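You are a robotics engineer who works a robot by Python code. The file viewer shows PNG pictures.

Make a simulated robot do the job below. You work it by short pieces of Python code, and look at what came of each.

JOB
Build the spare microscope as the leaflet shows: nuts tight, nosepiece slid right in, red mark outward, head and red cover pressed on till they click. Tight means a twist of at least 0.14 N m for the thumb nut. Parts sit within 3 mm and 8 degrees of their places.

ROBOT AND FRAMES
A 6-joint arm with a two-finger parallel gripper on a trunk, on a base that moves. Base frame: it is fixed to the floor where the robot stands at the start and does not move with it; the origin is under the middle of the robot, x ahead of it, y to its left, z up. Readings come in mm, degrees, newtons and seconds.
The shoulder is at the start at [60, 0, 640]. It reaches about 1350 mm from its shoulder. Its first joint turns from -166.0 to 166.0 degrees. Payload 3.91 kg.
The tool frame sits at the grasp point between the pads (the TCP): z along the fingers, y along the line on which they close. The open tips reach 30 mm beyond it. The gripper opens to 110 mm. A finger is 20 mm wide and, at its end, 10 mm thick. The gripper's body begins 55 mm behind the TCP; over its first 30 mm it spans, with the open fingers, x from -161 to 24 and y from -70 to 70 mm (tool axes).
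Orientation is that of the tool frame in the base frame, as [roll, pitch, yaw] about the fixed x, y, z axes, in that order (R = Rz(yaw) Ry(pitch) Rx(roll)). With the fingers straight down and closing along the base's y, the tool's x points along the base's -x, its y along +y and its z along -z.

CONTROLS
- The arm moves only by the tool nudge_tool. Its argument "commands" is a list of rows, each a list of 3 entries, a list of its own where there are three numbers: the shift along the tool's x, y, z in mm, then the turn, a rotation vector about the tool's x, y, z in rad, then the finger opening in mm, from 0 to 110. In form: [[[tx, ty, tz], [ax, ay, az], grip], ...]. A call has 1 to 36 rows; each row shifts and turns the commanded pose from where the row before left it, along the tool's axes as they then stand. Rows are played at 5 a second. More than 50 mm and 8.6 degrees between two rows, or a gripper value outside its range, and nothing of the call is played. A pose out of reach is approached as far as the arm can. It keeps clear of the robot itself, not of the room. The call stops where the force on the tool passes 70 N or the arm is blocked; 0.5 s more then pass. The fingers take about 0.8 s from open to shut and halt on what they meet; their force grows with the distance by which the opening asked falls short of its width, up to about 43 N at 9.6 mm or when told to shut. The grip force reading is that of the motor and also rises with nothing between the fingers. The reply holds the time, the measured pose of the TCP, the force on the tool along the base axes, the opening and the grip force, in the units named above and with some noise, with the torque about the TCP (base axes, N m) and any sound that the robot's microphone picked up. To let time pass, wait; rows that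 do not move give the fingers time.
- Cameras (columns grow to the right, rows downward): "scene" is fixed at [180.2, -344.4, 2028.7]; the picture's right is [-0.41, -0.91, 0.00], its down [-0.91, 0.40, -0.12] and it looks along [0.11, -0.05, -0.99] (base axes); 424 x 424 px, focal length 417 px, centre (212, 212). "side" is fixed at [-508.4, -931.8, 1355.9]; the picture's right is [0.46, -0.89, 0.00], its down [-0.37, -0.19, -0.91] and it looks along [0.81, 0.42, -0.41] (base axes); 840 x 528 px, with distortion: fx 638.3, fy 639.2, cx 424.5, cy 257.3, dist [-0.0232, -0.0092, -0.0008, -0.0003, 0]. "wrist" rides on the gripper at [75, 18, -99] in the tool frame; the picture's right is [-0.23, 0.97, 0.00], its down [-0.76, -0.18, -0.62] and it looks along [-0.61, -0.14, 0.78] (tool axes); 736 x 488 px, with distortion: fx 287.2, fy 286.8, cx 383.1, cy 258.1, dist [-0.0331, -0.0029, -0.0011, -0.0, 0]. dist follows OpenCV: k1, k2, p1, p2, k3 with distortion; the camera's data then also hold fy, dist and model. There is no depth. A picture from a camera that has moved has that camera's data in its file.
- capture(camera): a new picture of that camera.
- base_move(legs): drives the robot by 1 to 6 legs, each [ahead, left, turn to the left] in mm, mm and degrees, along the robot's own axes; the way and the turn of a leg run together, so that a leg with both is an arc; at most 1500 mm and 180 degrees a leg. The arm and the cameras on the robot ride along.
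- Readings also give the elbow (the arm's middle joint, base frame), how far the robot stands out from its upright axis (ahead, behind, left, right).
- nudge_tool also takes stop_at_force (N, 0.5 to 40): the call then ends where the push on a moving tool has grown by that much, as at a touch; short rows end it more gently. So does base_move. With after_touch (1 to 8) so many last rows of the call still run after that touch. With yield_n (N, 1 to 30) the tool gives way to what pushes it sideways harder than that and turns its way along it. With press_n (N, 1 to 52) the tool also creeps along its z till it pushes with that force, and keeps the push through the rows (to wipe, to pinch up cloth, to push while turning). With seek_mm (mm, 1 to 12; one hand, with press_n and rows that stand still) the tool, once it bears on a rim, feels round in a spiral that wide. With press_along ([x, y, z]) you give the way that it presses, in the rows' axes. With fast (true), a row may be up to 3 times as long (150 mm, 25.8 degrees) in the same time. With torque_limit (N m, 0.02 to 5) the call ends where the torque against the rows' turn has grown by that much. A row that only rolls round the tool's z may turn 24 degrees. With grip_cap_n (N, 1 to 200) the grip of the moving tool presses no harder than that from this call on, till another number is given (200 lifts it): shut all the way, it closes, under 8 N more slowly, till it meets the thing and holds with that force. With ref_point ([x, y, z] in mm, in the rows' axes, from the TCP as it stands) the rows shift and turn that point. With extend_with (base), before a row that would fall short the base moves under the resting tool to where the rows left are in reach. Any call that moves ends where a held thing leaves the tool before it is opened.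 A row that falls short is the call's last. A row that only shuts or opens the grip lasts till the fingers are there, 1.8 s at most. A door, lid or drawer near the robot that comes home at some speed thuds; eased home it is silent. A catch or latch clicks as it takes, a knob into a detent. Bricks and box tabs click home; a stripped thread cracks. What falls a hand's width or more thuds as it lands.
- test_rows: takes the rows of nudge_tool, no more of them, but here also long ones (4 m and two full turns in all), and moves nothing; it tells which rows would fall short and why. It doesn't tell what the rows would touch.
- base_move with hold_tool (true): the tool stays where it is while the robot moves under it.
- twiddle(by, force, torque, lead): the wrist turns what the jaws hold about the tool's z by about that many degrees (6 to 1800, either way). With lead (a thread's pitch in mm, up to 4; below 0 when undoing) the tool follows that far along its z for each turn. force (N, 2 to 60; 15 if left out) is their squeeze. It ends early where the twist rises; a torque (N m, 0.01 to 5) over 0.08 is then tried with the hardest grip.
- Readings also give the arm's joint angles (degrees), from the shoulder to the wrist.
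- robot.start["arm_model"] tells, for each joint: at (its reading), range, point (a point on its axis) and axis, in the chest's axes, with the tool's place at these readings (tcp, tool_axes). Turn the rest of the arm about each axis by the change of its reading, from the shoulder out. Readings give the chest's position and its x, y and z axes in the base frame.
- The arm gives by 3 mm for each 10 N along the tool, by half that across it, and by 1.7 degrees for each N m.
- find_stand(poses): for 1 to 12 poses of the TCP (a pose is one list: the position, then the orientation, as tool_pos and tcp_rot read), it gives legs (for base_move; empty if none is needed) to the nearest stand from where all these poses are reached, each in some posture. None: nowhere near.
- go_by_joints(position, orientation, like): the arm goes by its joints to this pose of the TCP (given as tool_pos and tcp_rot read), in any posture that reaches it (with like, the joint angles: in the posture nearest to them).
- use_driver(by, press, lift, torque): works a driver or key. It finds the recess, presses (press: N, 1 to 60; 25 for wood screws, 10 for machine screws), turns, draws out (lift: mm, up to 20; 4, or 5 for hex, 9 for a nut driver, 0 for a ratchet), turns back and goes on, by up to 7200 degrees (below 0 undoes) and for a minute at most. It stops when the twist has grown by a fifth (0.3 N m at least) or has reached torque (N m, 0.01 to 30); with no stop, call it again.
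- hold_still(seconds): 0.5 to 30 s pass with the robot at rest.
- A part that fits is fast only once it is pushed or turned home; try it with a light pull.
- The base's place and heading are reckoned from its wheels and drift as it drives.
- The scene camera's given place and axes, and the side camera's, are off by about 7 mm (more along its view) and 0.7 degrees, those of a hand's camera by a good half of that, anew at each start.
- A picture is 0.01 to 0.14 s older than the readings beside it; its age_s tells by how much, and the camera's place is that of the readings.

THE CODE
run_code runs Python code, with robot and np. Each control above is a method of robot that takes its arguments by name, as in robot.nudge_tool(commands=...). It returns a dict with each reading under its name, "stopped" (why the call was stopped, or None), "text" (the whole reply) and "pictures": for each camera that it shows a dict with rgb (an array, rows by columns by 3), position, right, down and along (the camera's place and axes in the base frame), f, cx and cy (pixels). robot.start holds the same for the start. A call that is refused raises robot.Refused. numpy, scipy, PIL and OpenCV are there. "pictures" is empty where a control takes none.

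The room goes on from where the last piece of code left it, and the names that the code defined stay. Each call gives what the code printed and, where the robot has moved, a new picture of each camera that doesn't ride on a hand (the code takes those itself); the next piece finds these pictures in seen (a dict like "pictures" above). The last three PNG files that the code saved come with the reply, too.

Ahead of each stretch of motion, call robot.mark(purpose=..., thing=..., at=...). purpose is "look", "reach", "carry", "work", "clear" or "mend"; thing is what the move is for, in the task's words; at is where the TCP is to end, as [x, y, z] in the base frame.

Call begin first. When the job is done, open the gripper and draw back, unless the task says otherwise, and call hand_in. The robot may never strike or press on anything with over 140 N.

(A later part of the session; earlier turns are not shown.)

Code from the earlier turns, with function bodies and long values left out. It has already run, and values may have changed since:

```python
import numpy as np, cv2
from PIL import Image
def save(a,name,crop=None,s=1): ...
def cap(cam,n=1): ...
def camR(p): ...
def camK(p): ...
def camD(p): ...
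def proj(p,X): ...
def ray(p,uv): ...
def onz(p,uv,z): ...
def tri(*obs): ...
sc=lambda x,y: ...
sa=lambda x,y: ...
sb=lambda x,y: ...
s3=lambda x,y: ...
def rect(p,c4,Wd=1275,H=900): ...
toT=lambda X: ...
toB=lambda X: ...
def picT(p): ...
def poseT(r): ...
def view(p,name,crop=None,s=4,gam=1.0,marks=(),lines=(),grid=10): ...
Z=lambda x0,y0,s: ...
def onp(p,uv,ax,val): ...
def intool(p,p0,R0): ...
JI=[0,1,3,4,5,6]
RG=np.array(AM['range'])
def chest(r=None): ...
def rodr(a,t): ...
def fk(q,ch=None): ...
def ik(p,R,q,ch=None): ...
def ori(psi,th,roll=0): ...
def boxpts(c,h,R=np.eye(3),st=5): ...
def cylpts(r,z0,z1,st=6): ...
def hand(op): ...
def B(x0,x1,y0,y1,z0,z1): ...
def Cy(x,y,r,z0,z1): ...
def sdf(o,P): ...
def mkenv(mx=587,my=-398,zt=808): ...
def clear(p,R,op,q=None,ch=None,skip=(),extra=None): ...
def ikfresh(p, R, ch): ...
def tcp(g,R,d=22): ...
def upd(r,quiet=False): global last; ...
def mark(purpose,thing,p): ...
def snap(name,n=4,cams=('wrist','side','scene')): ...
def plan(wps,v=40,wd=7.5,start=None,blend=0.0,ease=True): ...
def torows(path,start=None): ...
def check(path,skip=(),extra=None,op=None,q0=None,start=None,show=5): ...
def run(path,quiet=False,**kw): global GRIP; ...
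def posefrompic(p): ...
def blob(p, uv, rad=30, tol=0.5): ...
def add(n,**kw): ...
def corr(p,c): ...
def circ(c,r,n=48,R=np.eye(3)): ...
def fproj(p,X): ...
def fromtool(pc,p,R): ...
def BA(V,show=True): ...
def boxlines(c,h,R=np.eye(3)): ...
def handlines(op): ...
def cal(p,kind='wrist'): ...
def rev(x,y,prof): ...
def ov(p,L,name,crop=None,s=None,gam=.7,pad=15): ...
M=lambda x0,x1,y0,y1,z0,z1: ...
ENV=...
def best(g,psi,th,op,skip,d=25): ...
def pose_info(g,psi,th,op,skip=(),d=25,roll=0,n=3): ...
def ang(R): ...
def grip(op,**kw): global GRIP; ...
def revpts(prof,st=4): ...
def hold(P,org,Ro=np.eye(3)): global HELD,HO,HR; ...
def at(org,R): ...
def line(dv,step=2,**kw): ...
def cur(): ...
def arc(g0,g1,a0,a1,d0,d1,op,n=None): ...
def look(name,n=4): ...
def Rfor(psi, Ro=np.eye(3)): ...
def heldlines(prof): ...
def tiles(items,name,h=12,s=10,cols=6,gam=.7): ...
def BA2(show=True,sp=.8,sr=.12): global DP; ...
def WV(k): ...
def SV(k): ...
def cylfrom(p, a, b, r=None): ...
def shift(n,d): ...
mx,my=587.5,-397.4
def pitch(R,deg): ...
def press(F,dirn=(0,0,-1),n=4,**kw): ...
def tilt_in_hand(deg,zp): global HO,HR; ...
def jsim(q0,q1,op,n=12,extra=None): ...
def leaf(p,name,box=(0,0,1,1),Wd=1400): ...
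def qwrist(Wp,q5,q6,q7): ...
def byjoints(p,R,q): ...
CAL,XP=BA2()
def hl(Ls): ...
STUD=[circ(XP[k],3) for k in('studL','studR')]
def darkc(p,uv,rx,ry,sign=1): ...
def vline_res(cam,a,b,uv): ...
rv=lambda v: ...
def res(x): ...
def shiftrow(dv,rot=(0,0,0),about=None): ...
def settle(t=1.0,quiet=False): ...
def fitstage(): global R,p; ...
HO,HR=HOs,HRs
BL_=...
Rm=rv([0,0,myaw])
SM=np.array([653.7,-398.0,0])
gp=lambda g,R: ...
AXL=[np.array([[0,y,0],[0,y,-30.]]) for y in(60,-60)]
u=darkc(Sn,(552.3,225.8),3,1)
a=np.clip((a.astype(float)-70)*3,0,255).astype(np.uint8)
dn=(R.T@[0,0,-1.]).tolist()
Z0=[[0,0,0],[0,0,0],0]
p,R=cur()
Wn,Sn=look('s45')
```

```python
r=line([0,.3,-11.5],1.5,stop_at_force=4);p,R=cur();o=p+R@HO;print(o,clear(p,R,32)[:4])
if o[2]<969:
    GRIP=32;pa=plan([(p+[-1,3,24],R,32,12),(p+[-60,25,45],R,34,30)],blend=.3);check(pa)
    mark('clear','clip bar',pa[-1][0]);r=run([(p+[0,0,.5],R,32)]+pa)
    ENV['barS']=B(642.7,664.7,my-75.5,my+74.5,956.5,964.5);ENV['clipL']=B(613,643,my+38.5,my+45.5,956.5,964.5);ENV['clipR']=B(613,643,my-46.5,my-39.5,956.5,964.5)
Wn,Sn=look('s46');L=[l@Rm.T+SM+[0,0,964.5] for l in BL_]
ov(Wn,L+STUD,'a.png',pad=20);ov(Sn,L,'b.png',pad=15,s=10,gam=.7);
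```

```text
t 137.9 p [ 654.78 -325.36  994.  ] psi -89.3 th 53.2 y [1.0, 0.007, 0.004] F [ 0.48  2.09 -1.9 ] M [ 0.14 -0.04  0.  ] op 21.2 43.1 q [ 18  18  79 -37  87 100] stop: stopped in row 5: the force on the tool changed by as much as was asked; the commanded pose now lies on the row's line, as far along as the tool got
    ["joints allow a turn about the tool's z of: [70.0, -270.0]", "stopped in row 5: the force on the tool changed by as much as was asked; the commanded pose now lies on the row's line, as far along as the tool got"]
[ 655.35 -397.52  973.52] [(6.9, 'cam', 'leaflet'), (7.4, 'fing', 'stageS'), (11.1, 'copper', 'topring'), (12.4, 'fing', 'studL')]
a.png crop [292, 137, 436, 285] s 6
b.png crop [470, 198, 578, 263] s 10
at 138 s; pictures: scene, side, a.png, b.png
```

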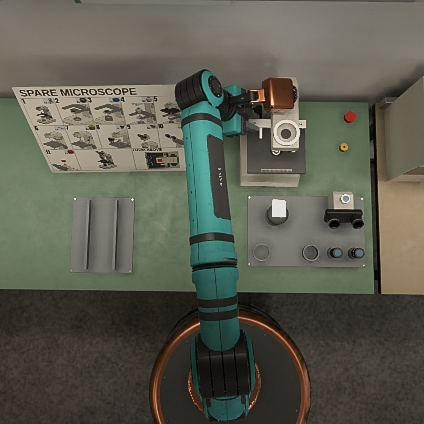

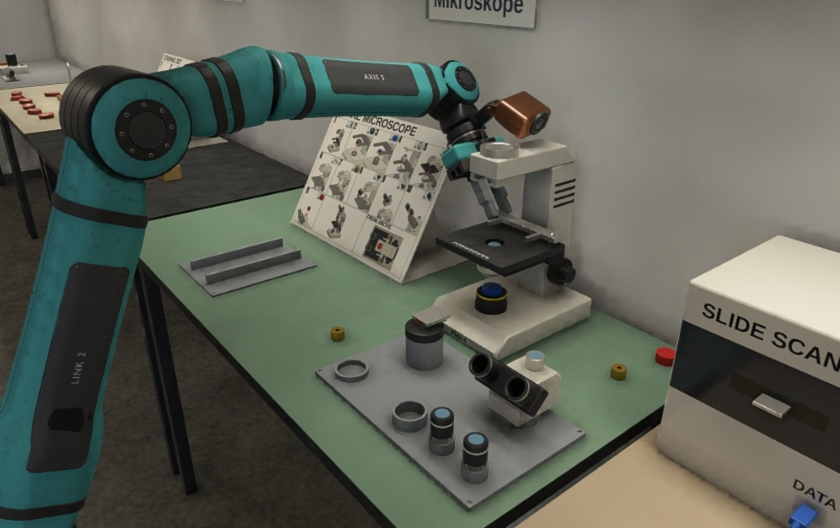

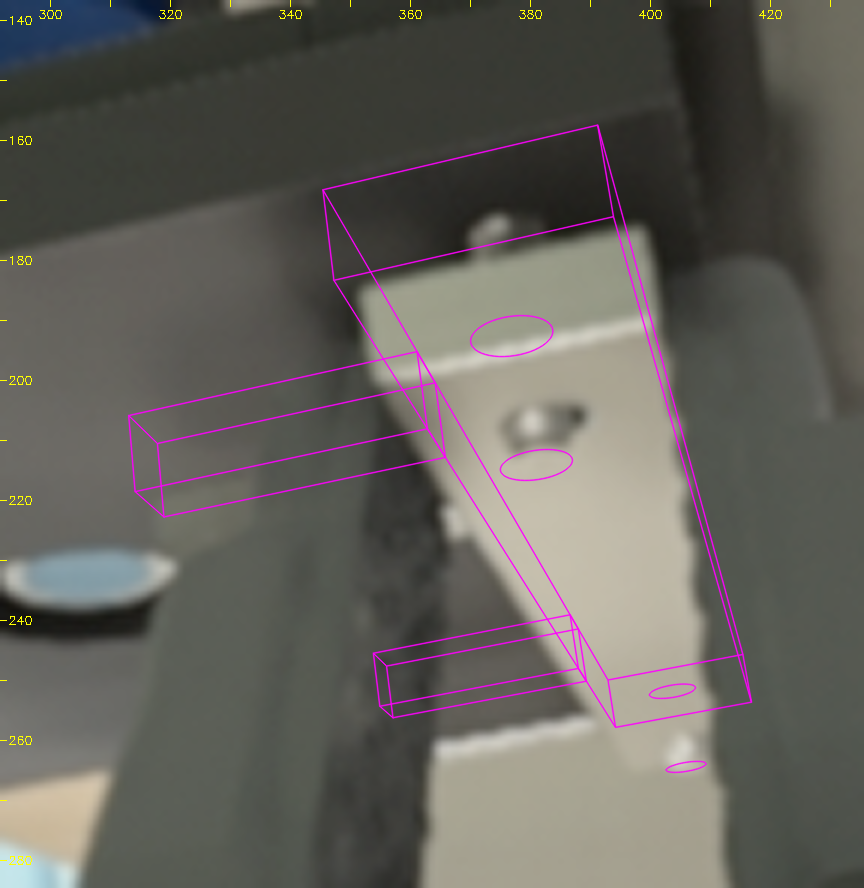

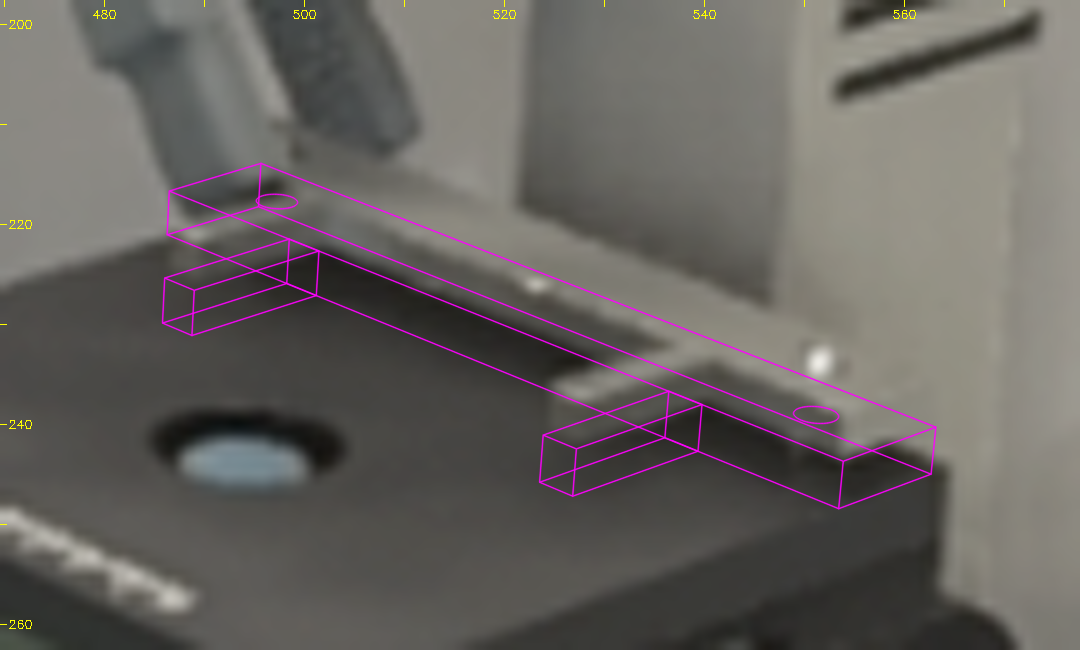

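```python
p,R=cur();dn=(R.T@[0,0,-1.]).tolist()
r=upd(robot.nudge_tool(commands=[[(R.T@[-.25,.4,-.5]).tolist(),[0,0,0],0]]*2+[Z0]*10,press_n=3,press_along=dn));p,R=cur();print(p+R@HO)
Wn,Sn=look('s47');ov(Wn,L+STUD,'a.png',pad=20,s=4);ov(Sn,L,'b.png',(420,70,590,270),s=5,gam=.7);
```

```text
t 140.4 p [ 654.24 -325.39  986.  ] psi -89.6 th 53.1 y [1.0, 0.004, 0.003] F [-1.24  1.52  2.3 ] M [ 0.04  0.06 -0.02] op 21.2 42.7 q [ 18  18  80 -37  87 100] stop: None
    ['mean force: [-0.11, 0.01, 1.18]', "joints allow a turn about the tool's z of: [70.0, -270.0]"]
[ 654.58 -397.58  965.65]
a.png crop [295, 152, 439, 293] s 4
b.png crop [420, 70, 590, 270] s 5
at 140 s; pictures: scene, side, a.png, b.png
```

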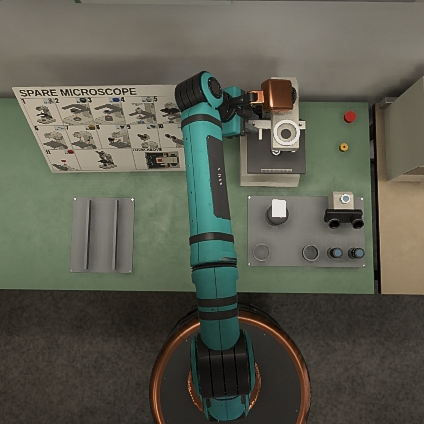

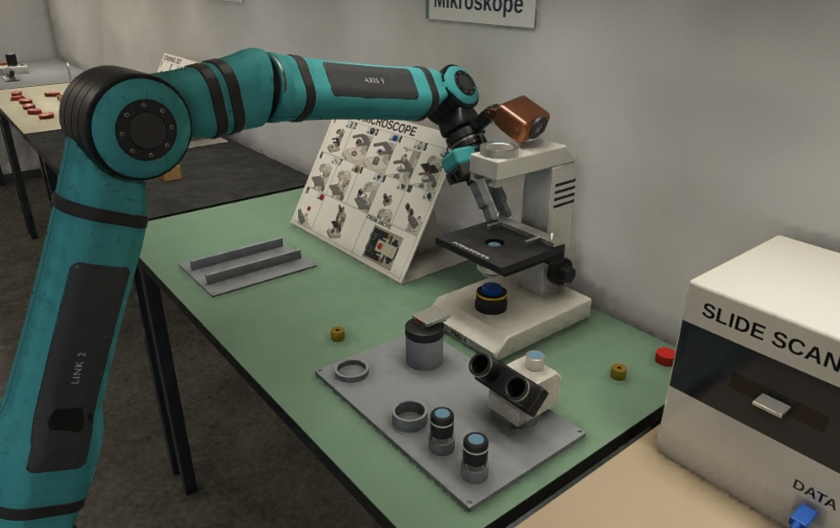

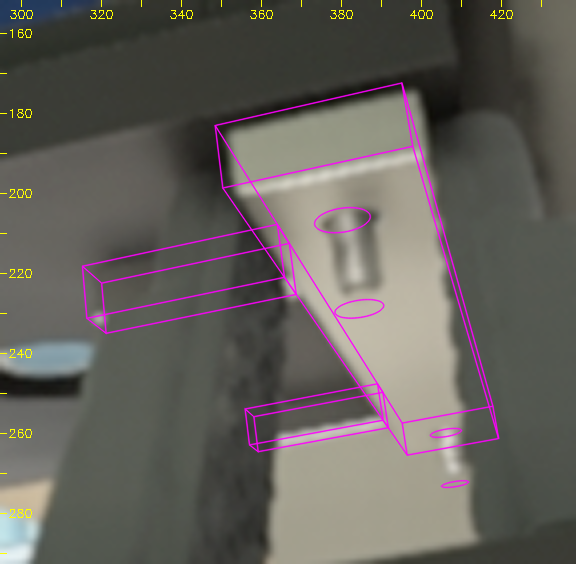

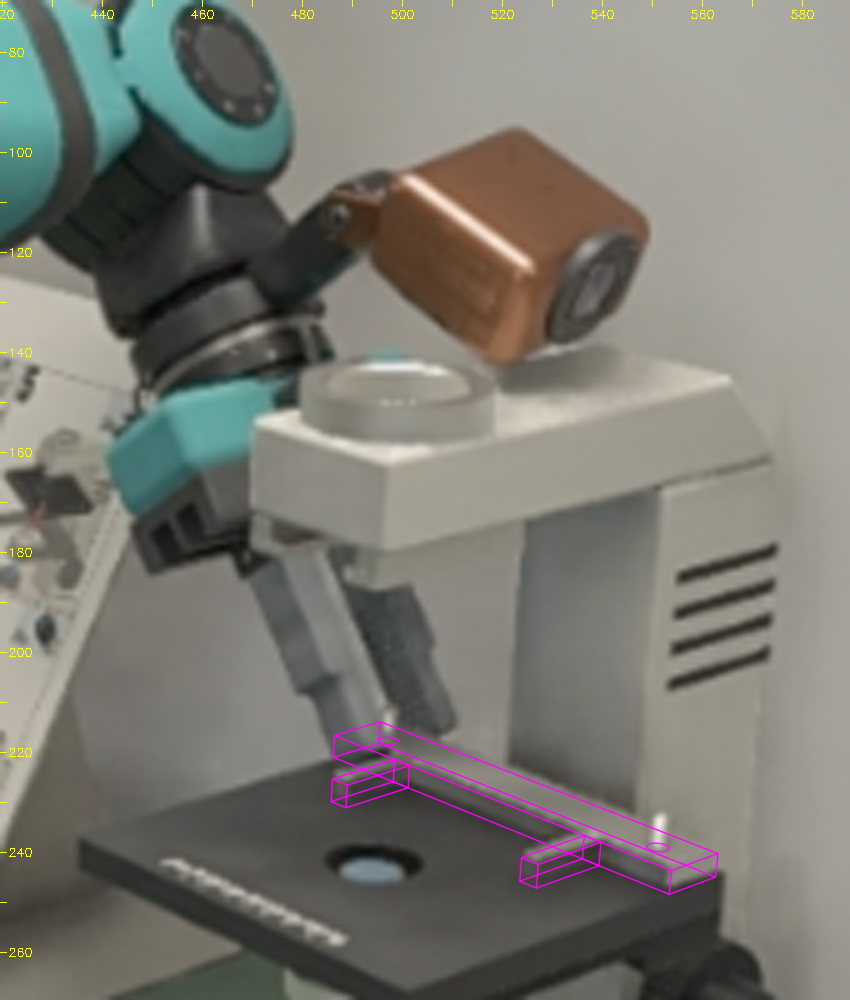

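```python
p,R=cur();GRIP=32;pa=plan([(p+[-1,3,26],R,32,12),(p+[-60,25,45],R,34,30)],blend=.3);check(pa)
mark('clear','clip bar',pa[-1][0]);r=run([(p+[0,0,1],R,32)]+pa)
ENV['barS']=B(642.7,664.7,my-75.5,my+74.5,956.5,964.3);ENV['clipL']=B(613,643,my+38.5,my+45.5,956.5,964.3);ENV['clipR']=B(613,643,my-46.5,my-39.5,956.5,964.3)
Wn,Sn=look('s48');ov(Wn,L+STUD,'a.png',pad=20,s=5);ov(Sn,L,'b.png',pad=15,s=9,gam=.7)
SLp=np.array([653.6,-338.0,0]);SRp=np.array([654.3,-458.2,0])
def cmap(S,psis,ths,z=978,d=25,op=32):
    print('    ',' '.join('%9d'%a for a in psis))
    for th in ths:
        q=np.array([30,15,0,85,0,50,0.]);row=[]
        for psi in psis:
            R=ori(psi,th);pp=tcp(S+[0,0,z],R,d);q,e=ik(pp,R,q);c=clear(pp,R,op,q,skip=['studL','studR',('fing','barS'),('fing','clipL'),('fing','clipR'),('fing','stageS')])[0]
            row.append('%3d%s/%s%s'%(c[0],c[1][:2],c[2][:2],'!' if ((q<RG[:,0])|(q>RG[:,1]))[JI].any() else ' '))
        print('%3d '%th,' '.join(row))
cmap(SLp,range(10,-151,-10),(20,26,32,38,44,50,56,62));cmap(SRp,range(-10,151,10),(20,26,32,38,44,50,56,62))
```

```text
rows 6 qmin [ 16.  13.  78. -37.  87.  99.] qmax [ 18.  18.  83. -36.  90. 100.] end [ 16.  13.  83. -36.  90. 100.] maxstep 2.0 
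  clear [(2.0, 0, 'fing', 'stageS'), (5.3, 0, 'cam', 'leaflet'), (9.5, 0, 'copper', 'topring'), (11.7, 0, 'copper', 'over'), (11.7, 2, 'fing', 'studL')]
t 142.6 p [ 594.19 -301.65 1031.8 ] psi -89.7 th 53.1 y [1.0, 0.003, 0.001] F [-0.08 -1.03 -0.2 ] M [0.   0.04 0.01] op 32.6 0.2 q [ 16  12  83 -36  90 100] stop: None
    ["joints allow a turn about the tool's z of: [70.0, -270.0]"]
a.png crop [389, 78, 519, 242] s 5
b.png crop [470, 198, 578, 263] s 9
            10         0       -10       -20       -30       -40       -50       -60       -70       -80       -90      -100      -110      -120      -130      -140      -150
 20    1bl/ra    8co/to   15co/to!  23fi/fo!  23fi/fo!  23fi/fo!  23fi/fo!  23fi/fo!   8ca/le!  -2ca/le!  -4fo/le! -36fo/le! -50fo/le! -47fo/le! -54fo/wa! -80fo/wa! -102fo/wa!
 26   -1bl/ov    7bo/ra   11bo/ra   17bo/ra   23fi/fo   23fi/fo   23fi/fo   23fi/fo   17ca/le   -2ca/le   -2ca/le  -24fo/le  -44wr/le  -34fo/le! -47fo/wa! -73fo/wa! -94fo/wa!
 32   -6bo/ra   -3bo/ra    0bo/ra    8bo/ra   21bo/ra   23fi/fo   23fi/fo   23fi/fo   23fi/fo    1ca/le   -2ca/le   -8fo/le  -25wr/le  -14fo/le! -40fo/wa! -64fo/wa! -84fo/wa!
 38   -9fl/ov   -6bo/ra   -6bo/ra    2bo/ra   14bo/ra   23fi/fo   23fi/fo   23fi/fo   23fi/fo   10ca/le   -2ca/le    2ca/le   -5wr/le   -5fo/wa  -31fo/wa! -53fo/wa! -72fo/wa!
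 44  -12fl/ov  -11bo/ov  -11bo/ov   -1bo/ra    8bo/ra   19bo/ra   24fi/fo   24fi/fo   24fi/fo   18ca/le   -2ca/le   -1ca/le   11fi/co    2fo/wa  -21fo/wa! -41fo/wa! -58fo/wa!
 50  -13bo/ov  -13bo/ov  -13bo/ov   -5bo/ov    3bo/ra   12bo/ra   23bo/ra   23co/ov   23co/ov   21co/to    2ca/le    1ca/le   11fi/co   10fi/co  -10fo/wa  -28fo/wa! -43fo/wa!
 56  -13bo/ov  -13bo/ov  -13bo/ov   -9bo/ov   -1bo/ov    6bo/ra   16bo/ra   18co/ov   18co/ov   18co/ov   10co/to    6co/to    6co/to    6co/to    2fo/wa  -13fo/wa  -26fo/wa!
 62  -13bo/ov  -13bo/ov  -13bo/ov  -12bo/ov   -5bo/ov    0bo/ra   10bo/ra   11co/ov   11co/ov   11co/ov    9co/to    0co/to    0co/to    0co/to    0co/to   -3bo/co  -11bo/co 
           -10         0        10        20        30        40        50        60        70        80        90       100       110       120       130       140       150
 20    0bl/ra    7co/to   12co/to   17ca/st   23fi/fo   23fi/fo   23fi/fo   23fi/fo   23fi/fo   23fi/fo   22fi/co   18fi/co!  10fo/wa! -24fo/wa! -54fo/wa! -81fo/wa! -103fo/wa!
 26   -2bl/ov    7bo/ra   10bo/ra   17bo/ra   23fi/fo   23fi/fo   23fi/fo   23fi/fo   23fi/fo   23fi/fo   21fi/co   17fi/co!  13fo/wa! -19fo/wa! -48fo/wa! -74fo/wa! -94fo/wa!
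 32   -6bo/ra   -3bo/ra    0bo/ra    9bo/ra   22bo/ra   23fi/fo   23fi/fo   23fi/fo   23fi/fo   23fi/fo   21fi/co   16fi/co   13fi/co! -13fo/wa! -41fo/wa! -65fo/wa! -84fo/wa!
 38   -9fl/ov   -6bo/ra   -6bo/ra    3bo/ra   15bo/ra   23fi/fo   23fi/fo   23fi/fo   23fi/fo   23fi/fo   20fi/co   16fi/co   12fi/co!  -6fo/wa! -32fo/wa! -54fo/wa! -72fo/wa!
 44  -12fl/ov  -11bo/ov  -11bo/ov    0bo/ra    9bo/ra   20bo/ra   24fi/fo   24fi/fo   24fi/fo   23co/to   20fi/co   15fi/co   12fi/co!   1fo/wa! -22fo/wa! -42fo/wa! -59fo/wa!
 50  -13bo/ov  -13bo/ov  -13bo/ov   -4bo/ov    4bo/ra   13bo/ra   23co/ov   23co/ov   23co/to   17co/to   14co/to   13co/to   12fi/co   10fo/wa! -10fo/wa! -29fo/wa! -43fo/wa!
 56  -13bo/ov  -13bo/ov  -13bo/ov   -8bo/ov    0bo/ra    7bo/ra   17bo/ra   18co/ov   18co/ov   14co/to    7co/to    6co/to    6co/to    6co/to    1fo/wa! -14fo/wa! -27fo/wa!
 62  -13bo/ov  -13bo/ov  -13bo/ov  -12bo/ov   -5bo/ov    2bo/ra   11bo/ra   11co/ov   11co/ov   11co/ov    4co/to    0co/to    0co/to    0co/to    0co/to   -1bo/co! -10bo/co!
at 143 s; pictures: scene, side, a.png, b.png
```

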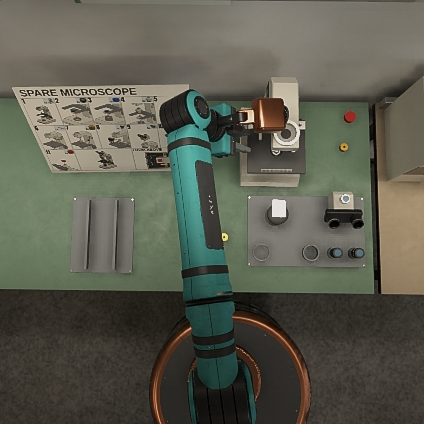

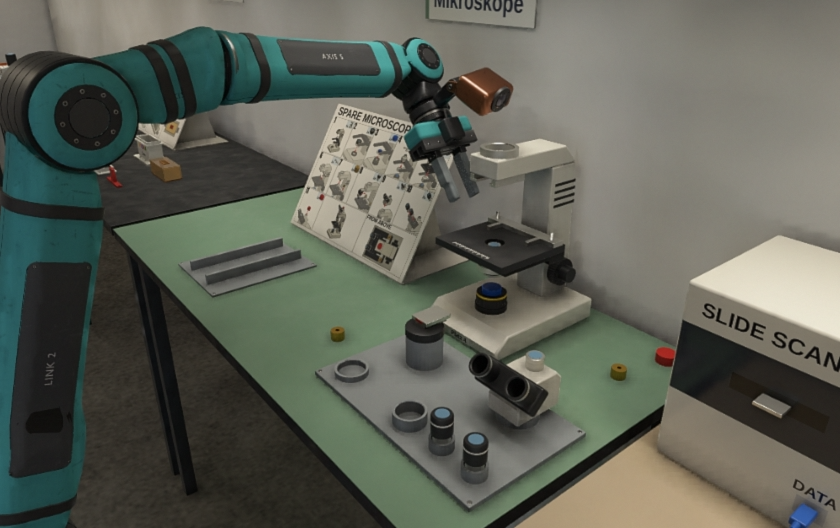

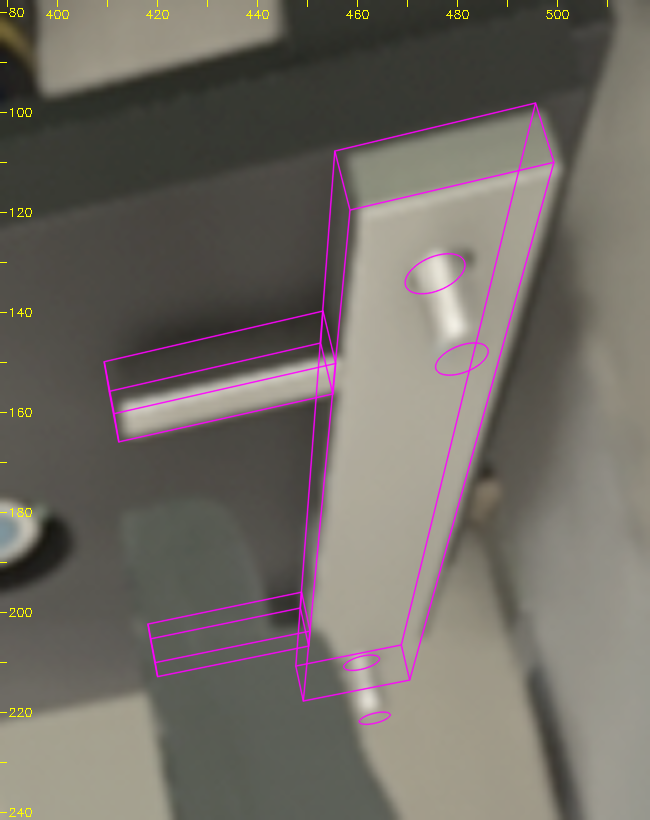

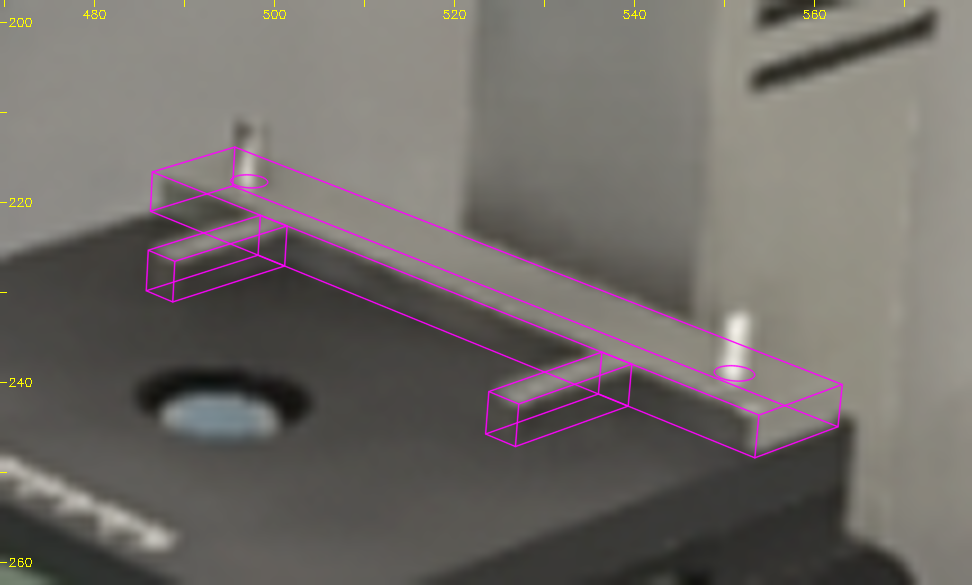

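```python
N1=XP['nut1'].copy();print(N1);Rn=ori(-55,34);pn=tcp([N1[0],N1[1],815.5],Rn,23);hd=lambda psi:np.array([np.cos(np.radians(psi)),np.sin(np.radians(psi)),0])
pa=plan([([455,-255,975],ori(-75,46),34),(pn-22*hd(-55)+[0,0,24],Rn,34)],blend=1);check(pa)
mark('reach','thumb nut',pn);run(pa)
Wn,Sn=look('s49');NP=[(11,0),(11,15),(3,15)]
L=rev(N1[0],N1[1],[(a,b+800.5) for a,b in NP]);ov(Wn,L,'a.png',pad=20,s=9);
```

```text
[ 369.02 -269.57  815.21]
rows 10 qmin [ -3. -11.  83. -64.  66. 100.] qmax [ 16.  12. 134. -36.  90. 115.] end [ -3. -11. 134. -64.  66. 115.] maxstep 6.0 
  clear [(19.4, 9, 'fing', 'nut1'), (26.3, 9, 'fing', 'table'), (31.3, 9, 'cam', 'table'), (35.6, 1, 'fing', 'stageS'), (36.1, 1, 'copper', 'topring')]
t 145.5 p [ 343.67 -236.14  851.8 ] psi -54.8 th 33.9 y [0.817, 0.576, 0.001] F [ 0.75 -0.43 -0.2 ] M [-0.02  0.01  0.02] op 32.6 0.0 q [ -3 -11 134 -64  66 116] stop: None
    ["joints allow a turn about the tool's z of: [50.0, -280.0]"]
a.png crop [339, 120, 422, 199] s 9
at 146 s; pictures: scene, side, a.png
```

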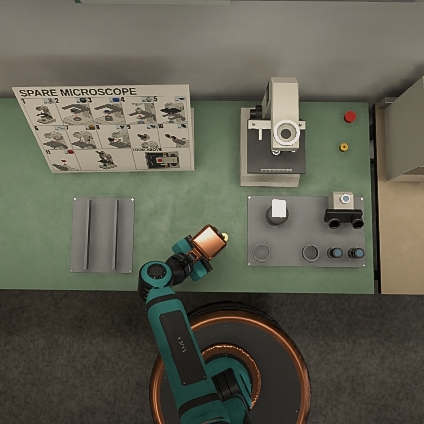

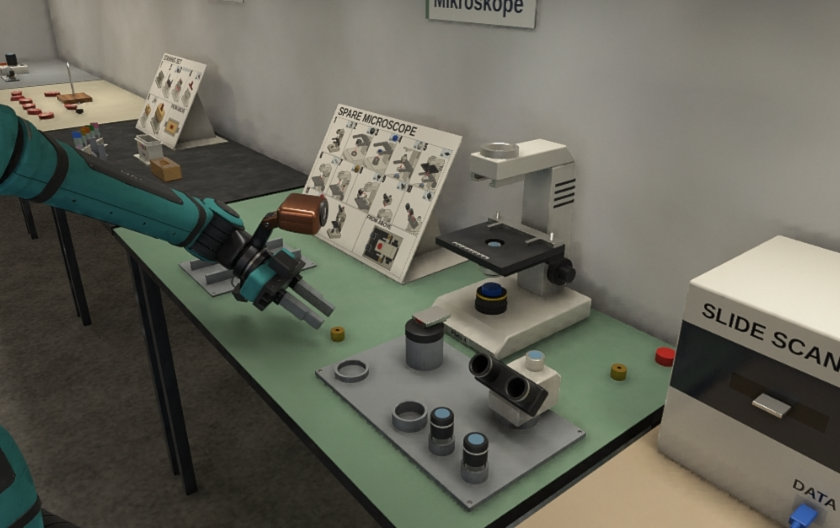

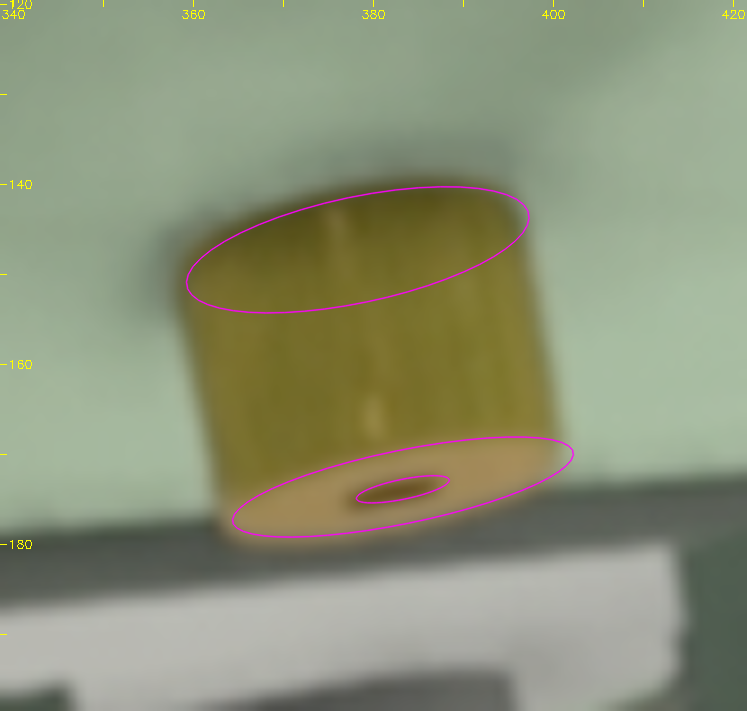

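```python
N1=np.array([368.7,-269.8,800]);pn=tcp(N1+[0,0,15.5],Rn,23);del ENV['nut1']
pa=plan([(pn+[0,0,4]-2*hd(-55),Rn,34,13),(pn,Rn,34,3)]);check(pa);run(pa);print(pn)
grip(0,grip_cap_n=35)
p,R=cur();NP=[(11,0),(11,16),(3,16)];NUT=revpts([(0,0)]+NP);hold(NUT,N1-R[:,1]*((N1-p)@R[:,1]))
Wn,Sn=look('s50');ov(Wn,heldlines(NP),'a.png',pad=20,s=8)
Rp=Rfor(-32)
pa=plan([(at(N1+[5,0,45],R),R,0,20),(at([520,-265,985],Rp),Rp,0,45),(at(SLp+[0,0,988]-25*hd(-40),Rp),Rp,0,35),(at(SLp+[0,0,983],Rp),Rp,0,12),(at(SLp+[0,0,979.5],Rp),Rp,0,2)],blend=.7);check(pa,extra=HELD,op=22);
```

```text
rows 5 qmin [ -3. -11. 134. -66.  62. 116.] qmax [  1.  -9. 136. -64.  66. 117.] end [  1.  -9. 136. -66.  62. 117.] maxstep 1.0 
  clear [(2.3, 4, 'fing', 'table'), (7.3, 4, 'cam', 'table'), (27.9, 4, 'cambr', 'table'), (39.2, 4, 'body', 'table'), (42.4, 4, 'fing', 'tray')]
t 146.9 p [ 359.36 -256.58  827.  ] psi -54.8 th 33.9 y [0.817, 0.576, 0.001] F [ 0.22 -0.23  0.1 ] M [0.   0.   0.03] op 32.6 0.1 q [  0  -9 136 -67  62 118] stop: None
    ["joints allow a turn about the tool's z of: [50.0, -290.0]"]
[ 357.76 -254.18  828.36]
t 147.8 p [ 359.34 -257.03  827.  ] psi -55.2 th 33.9 y [0.821, 0.571, -0.001] F [ 0.62 -0.16  0.8 ] M [ 0.02 -0.   -0.04] op 20.6 33.4 q [  0  -9 136 -67  63 118] stop: None
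    ['mean force: [-0.12, -0.22, -0.2]', "joints allow a turn about the tool's z of: [50.0, -290.0]"]
held origin in tool [13.58  0.   28.2 ]
a.png crop [334, 157, 425, 240] s 8
rows 16 qmin [  0. -11. 102. -67.  37.  70.] qmax [ 20.   3. 136. -54.  64. 118.] end [ 20.   3. 103. -54.  37.  70.] maxstep 8.0 
  clear [(3.7, 0, 'held', 'table'), (4.2, 15, 'held', 'studL'), (5.7, 0, 'fing', 'table'), (9.7, 15, 'fing', 'studL'), (10.4, 0, 'cam', 'table')]
at 148 s; pictures: scene, side, a.png
```

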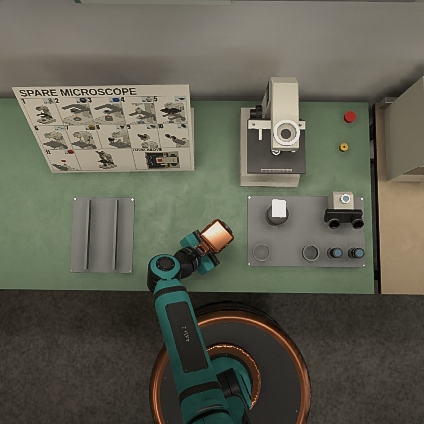

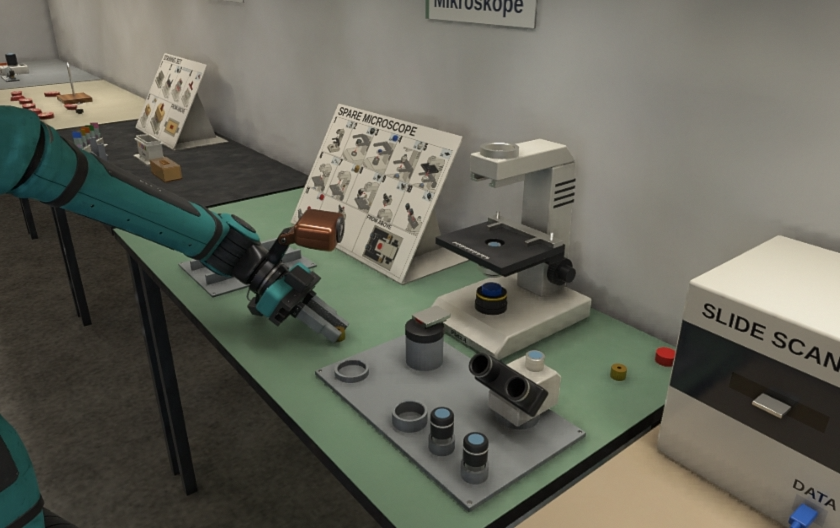

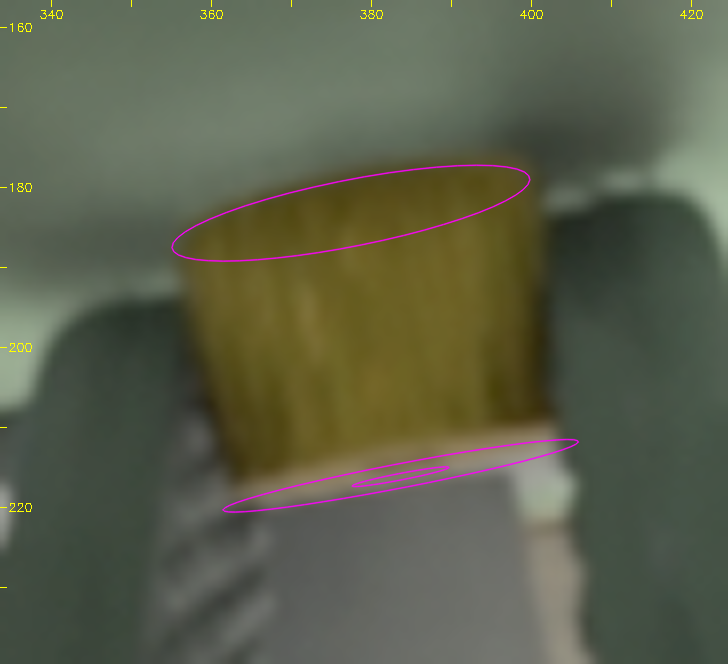

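```python
mark('carry','thumb nut',at(SLp+[0,0,975],Rp));r=run(pa)
p,R=cur();hold(NUT,p+R@HO+[0,0,-.6],R@HR)
Wn,Sn=look('s51');print(p+R@HO)
def nutview(S,Wn,Sn,held=True):
    L=[circ(S+[0,0,975.5],3),np.array([S+[0,0,964],S+[0,0,975]])]
    if held: L+=heldlines(NP)+hl([np.array([[0,0,0],[0,0,-18.]])])
    u=fproj(Sn,S+[0,0,982])[0]
    a=ov(Wn,L,None,(335,130,425,230),8);b=ov(Sn,L,None,(int(u[0])-18,int(u[1])-20,int(u[0])+18,int(u[1])+20),20);Image.fromarray(np.hstack([a,b])).save('a.png')
nutview(SLp,Wn,Sn)
```

```text
t 151.3 p [ 642.98 -327.44 1006.5 ] psi -32.1 th 34.0 y [0.531, 0.847, 0.0] F [ 0.04 -0.09 -0.3 ] M [ 0.    0.02 -0.04] op 20.6 33.0 q [ 20   4 102 -54  37  70] stop: None
    ["joints allow a turn about the tool's z of: [100.0, -240.0]"]
held origin in tool [14.08 -0.   28.53]
[ 656.35 -335.83  978.87]
at 151 s; pictures: scene, side, a.png
```

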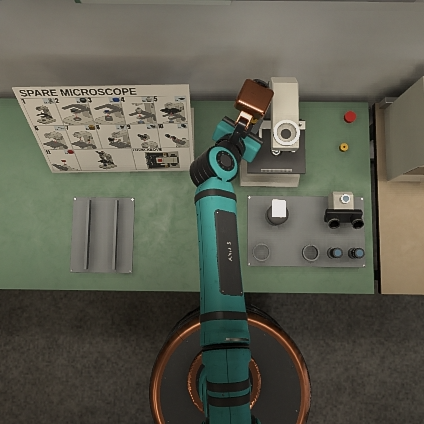

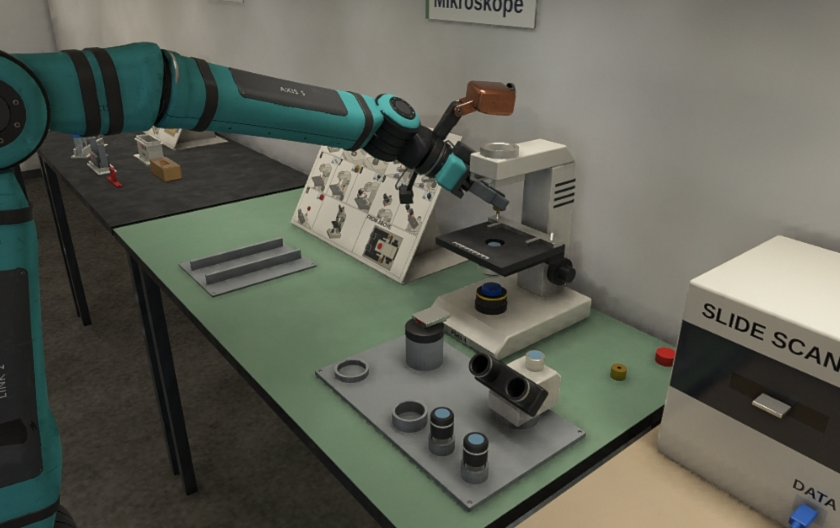

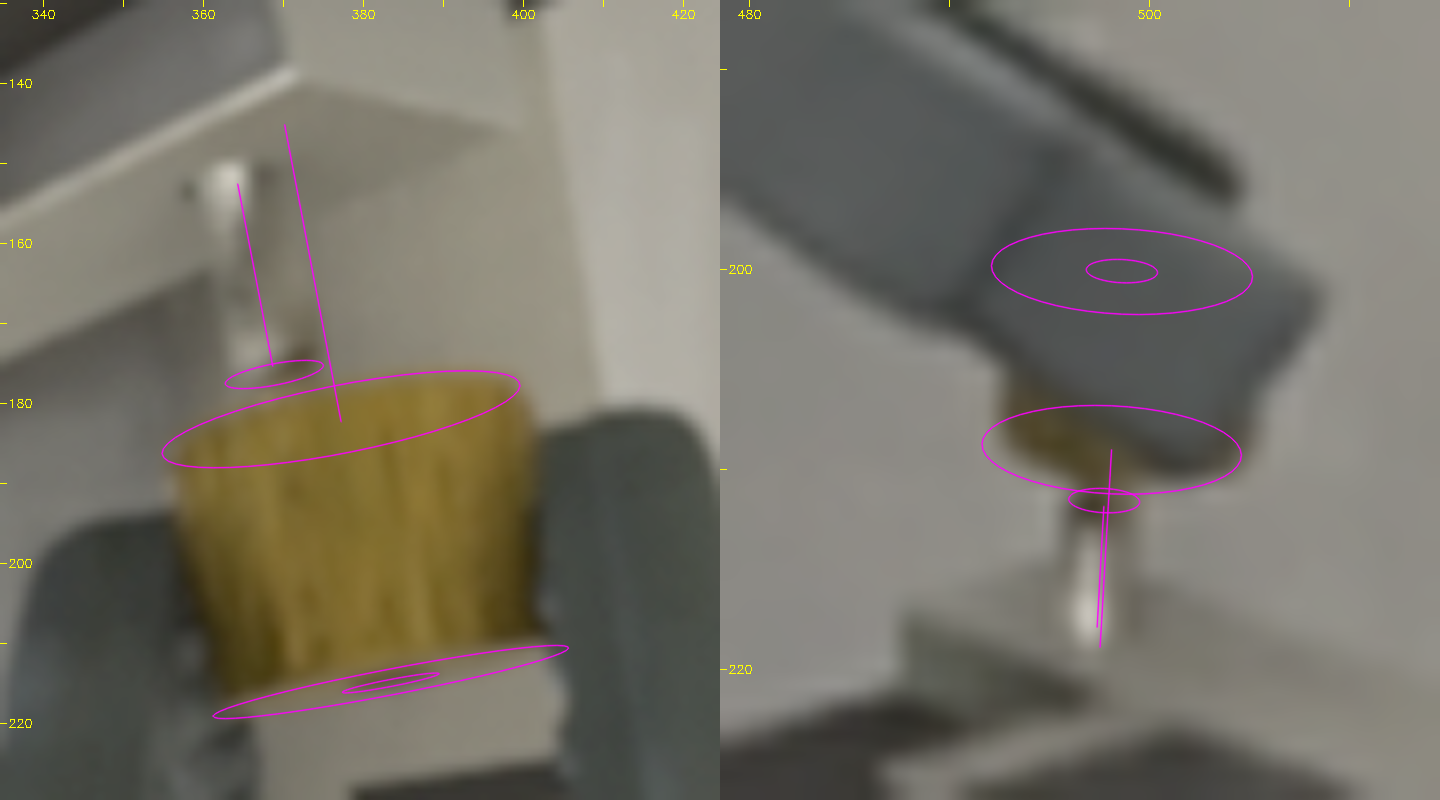

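```python
hold(NUT,p+R@HO+[1.0,-.6,0],R@HR)
r=line([-3.1,-1.0,-2],1.0);Wn,Sn=look('s52');p,R=cur();print(p+R@HO);nutview(SLp,Wn,Sn)
```

```text
held origin in tool [13.43  0.02 29.5 ]
t 153.0 p [ 639.4  -328.75 1003.8 ] psi -32.1 th 34.0 y [0.531, 0.847, 0.0] F [ 0.63  0.07 -0.5 ] M [-0.01 -0.02  0.02] op 20.6 33.3 q [ 20   3 103 -55  37  71] stop: None
    ["joints allow a turn about the tool's z of: [100.0, -240.0]"]
[ 653.77 -337.73  976.17]
at 153 s; pictures: scene, side, a.png
```

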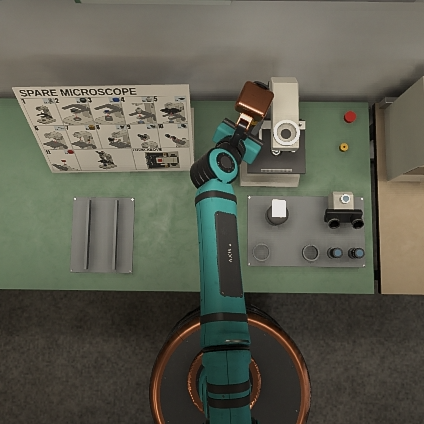

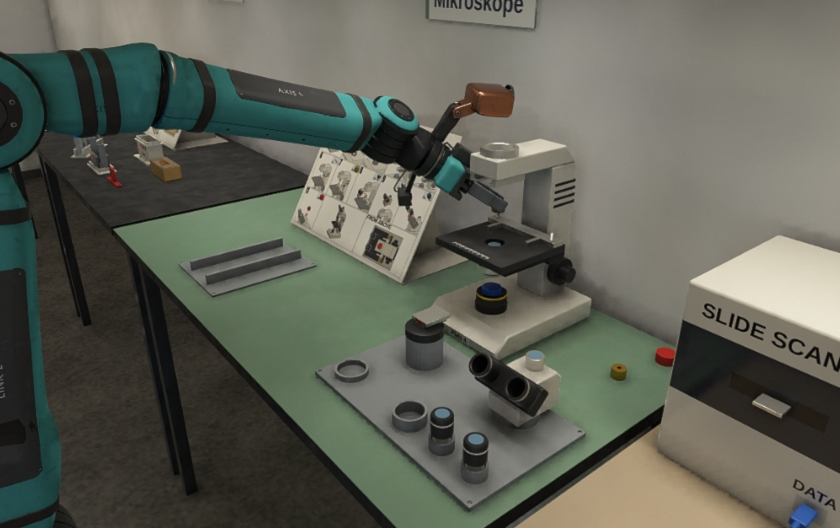

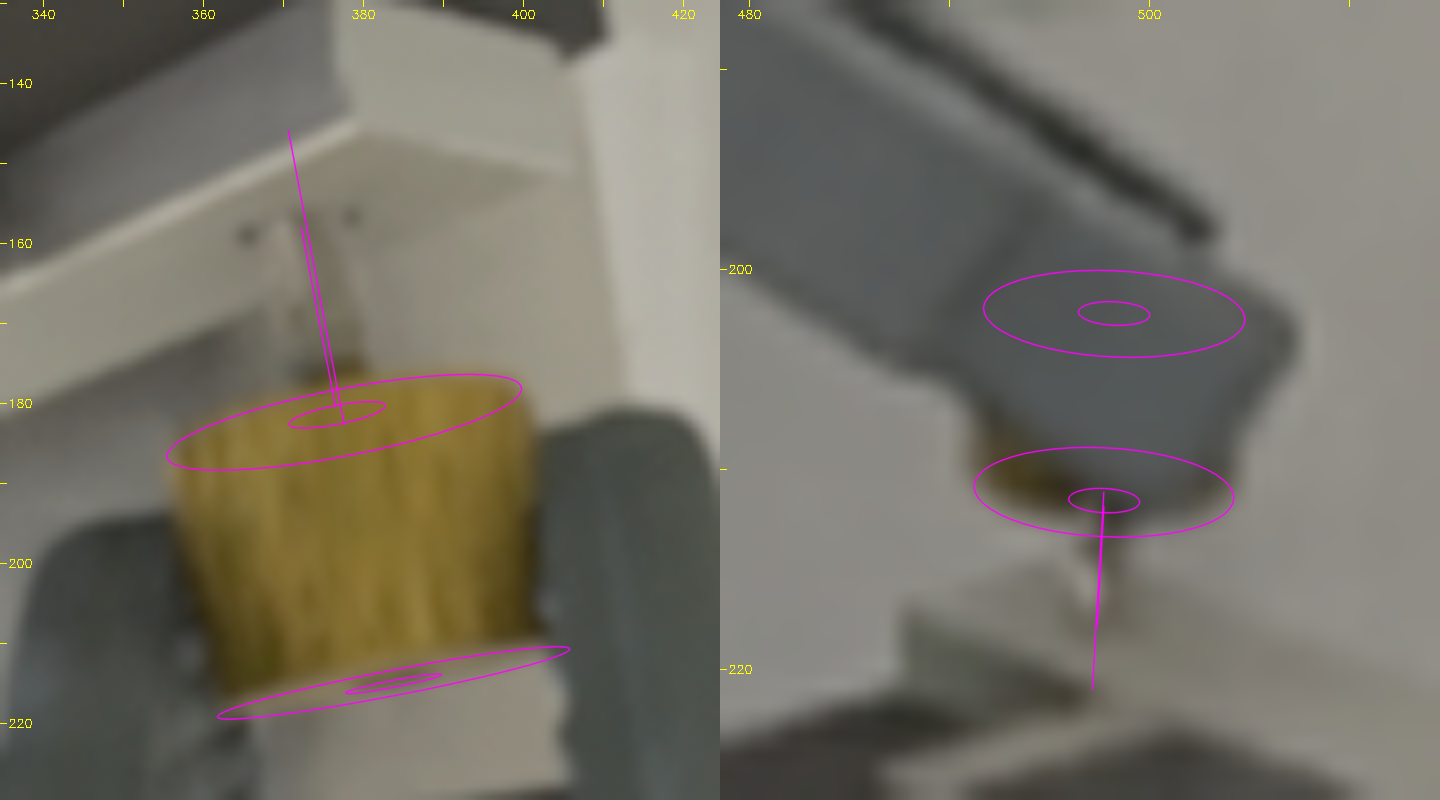

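```python
import inspect
p,R=cur(); print(p, ang(R), p+R@HO, GRIP)
```

```text
[ 639.4  -328.75 1003.8 ] [-32.1  34.    0. ] [ 653.77 -337.73  976.17] 0.0
at 153 s; pictures: none, as the robot has not moved
```

```python
mark('work','thumb nut',cur()[0]+[0,0,-3])
r=press(3,n=6)
p,R=cur();print(p+R@HO,ang(R))
Wn,Sn=look('s53');nutview(SLp,Wn,Sn)
```

```text
t 154.5 p [ 638.73 -327.51 1000.3 ] psi -32.0 th 33.9 y [0.53, 0.848, 0.0] F [-0.28 -1.56  0.5 ] M [-0.04 -0.05  0.  ] op 20.6 32.8 q [ 20   3 103 -55  37  72] stop: None
    ['mean force: [-0.12, -0.89, 0.06]', "joints allow a turn about the tool's z of: [100.0, -240.0]"]
[ 653.15 -336.5   972.7 ] [-32.   33.9   0. ]
at 155 s; pictures: scene, side, a.png
```

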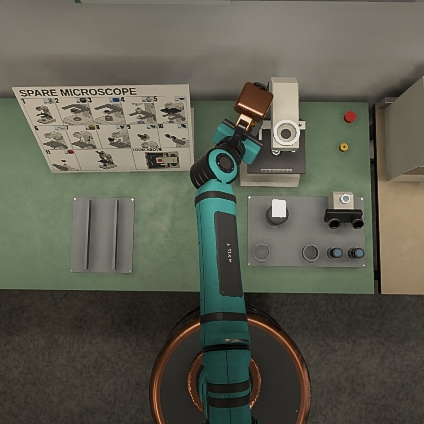

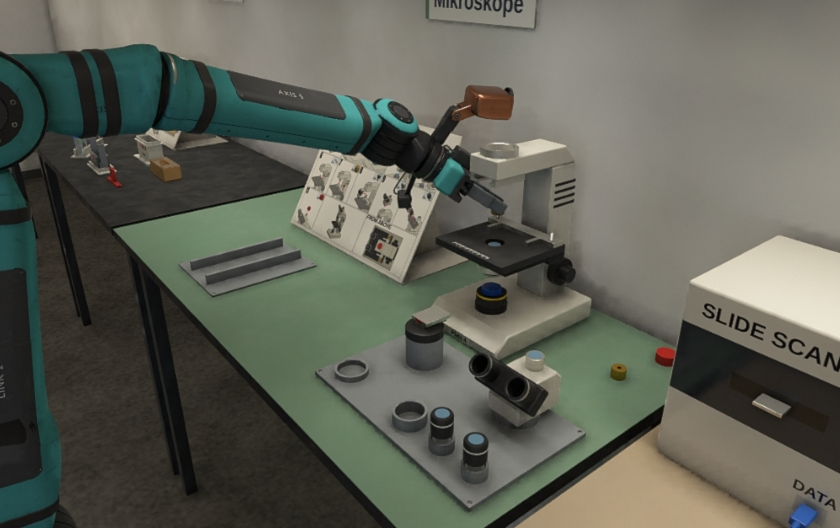

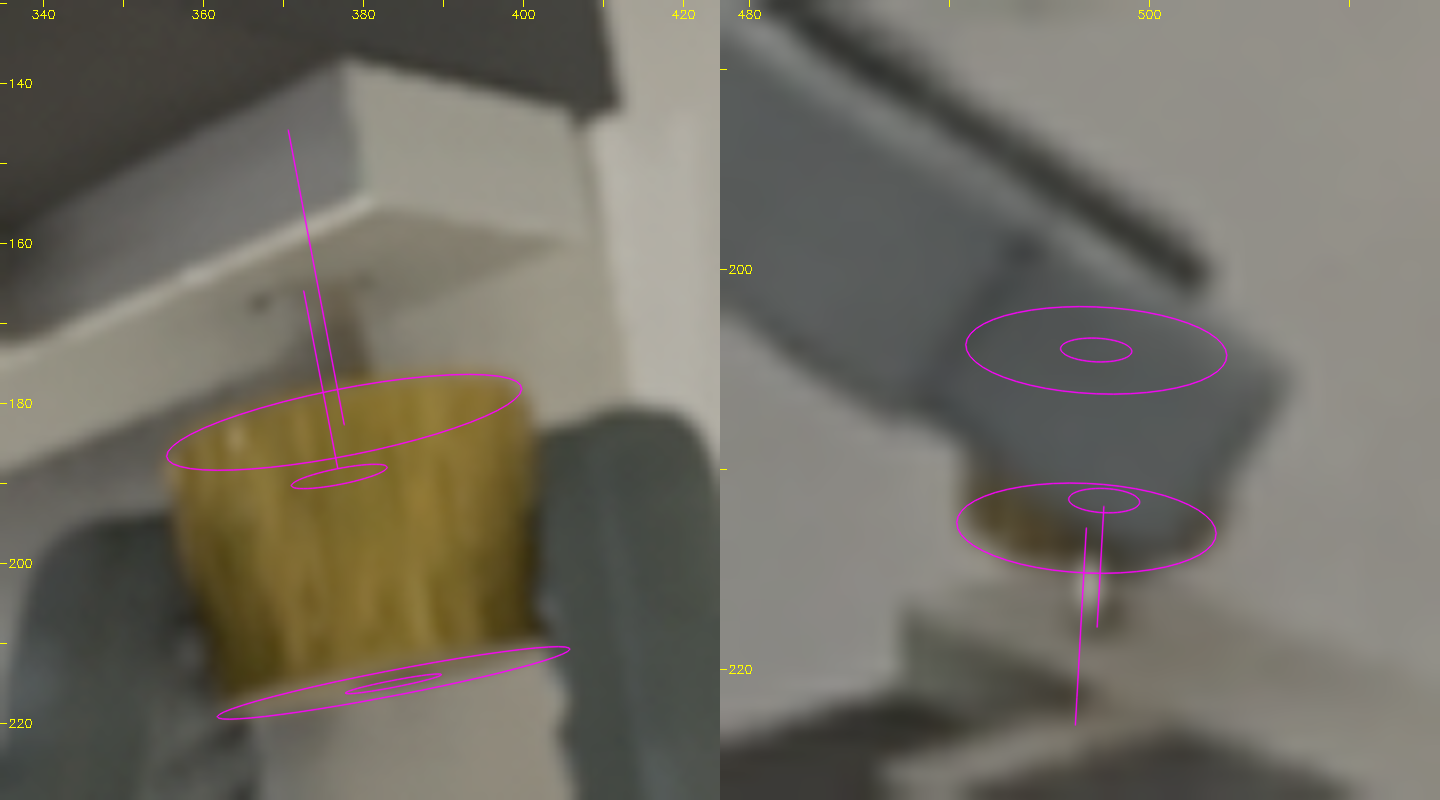

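```python
r=press(3,n=8)
p,R=cur();print(p+R@HO,ang(R))
Wn,Sn=look('s54');nutview(SLp,Wn,Sn)
```

```text
t 156.3 p [ 639.08 -327.57  994.4 ] psi -32.1 th 33.9 y [0.531, 0.847, -0.001] F [-0.32 -2.67  1.8 ] M [-0.05 -0.01  0.  ] op 20.6 32.8 q [ 20   3 104 -56  37  72] stop: None
    ['mean force: [-0.32, -1.59, 0.23]', "joints allow a turn about the tool's z of: [100.0, -240.0]"]
[ 653.48 -336.6   966.8 ] [-32.08  33.9   -0.06]
at 156 s; pictures: scene, side, a.png
```

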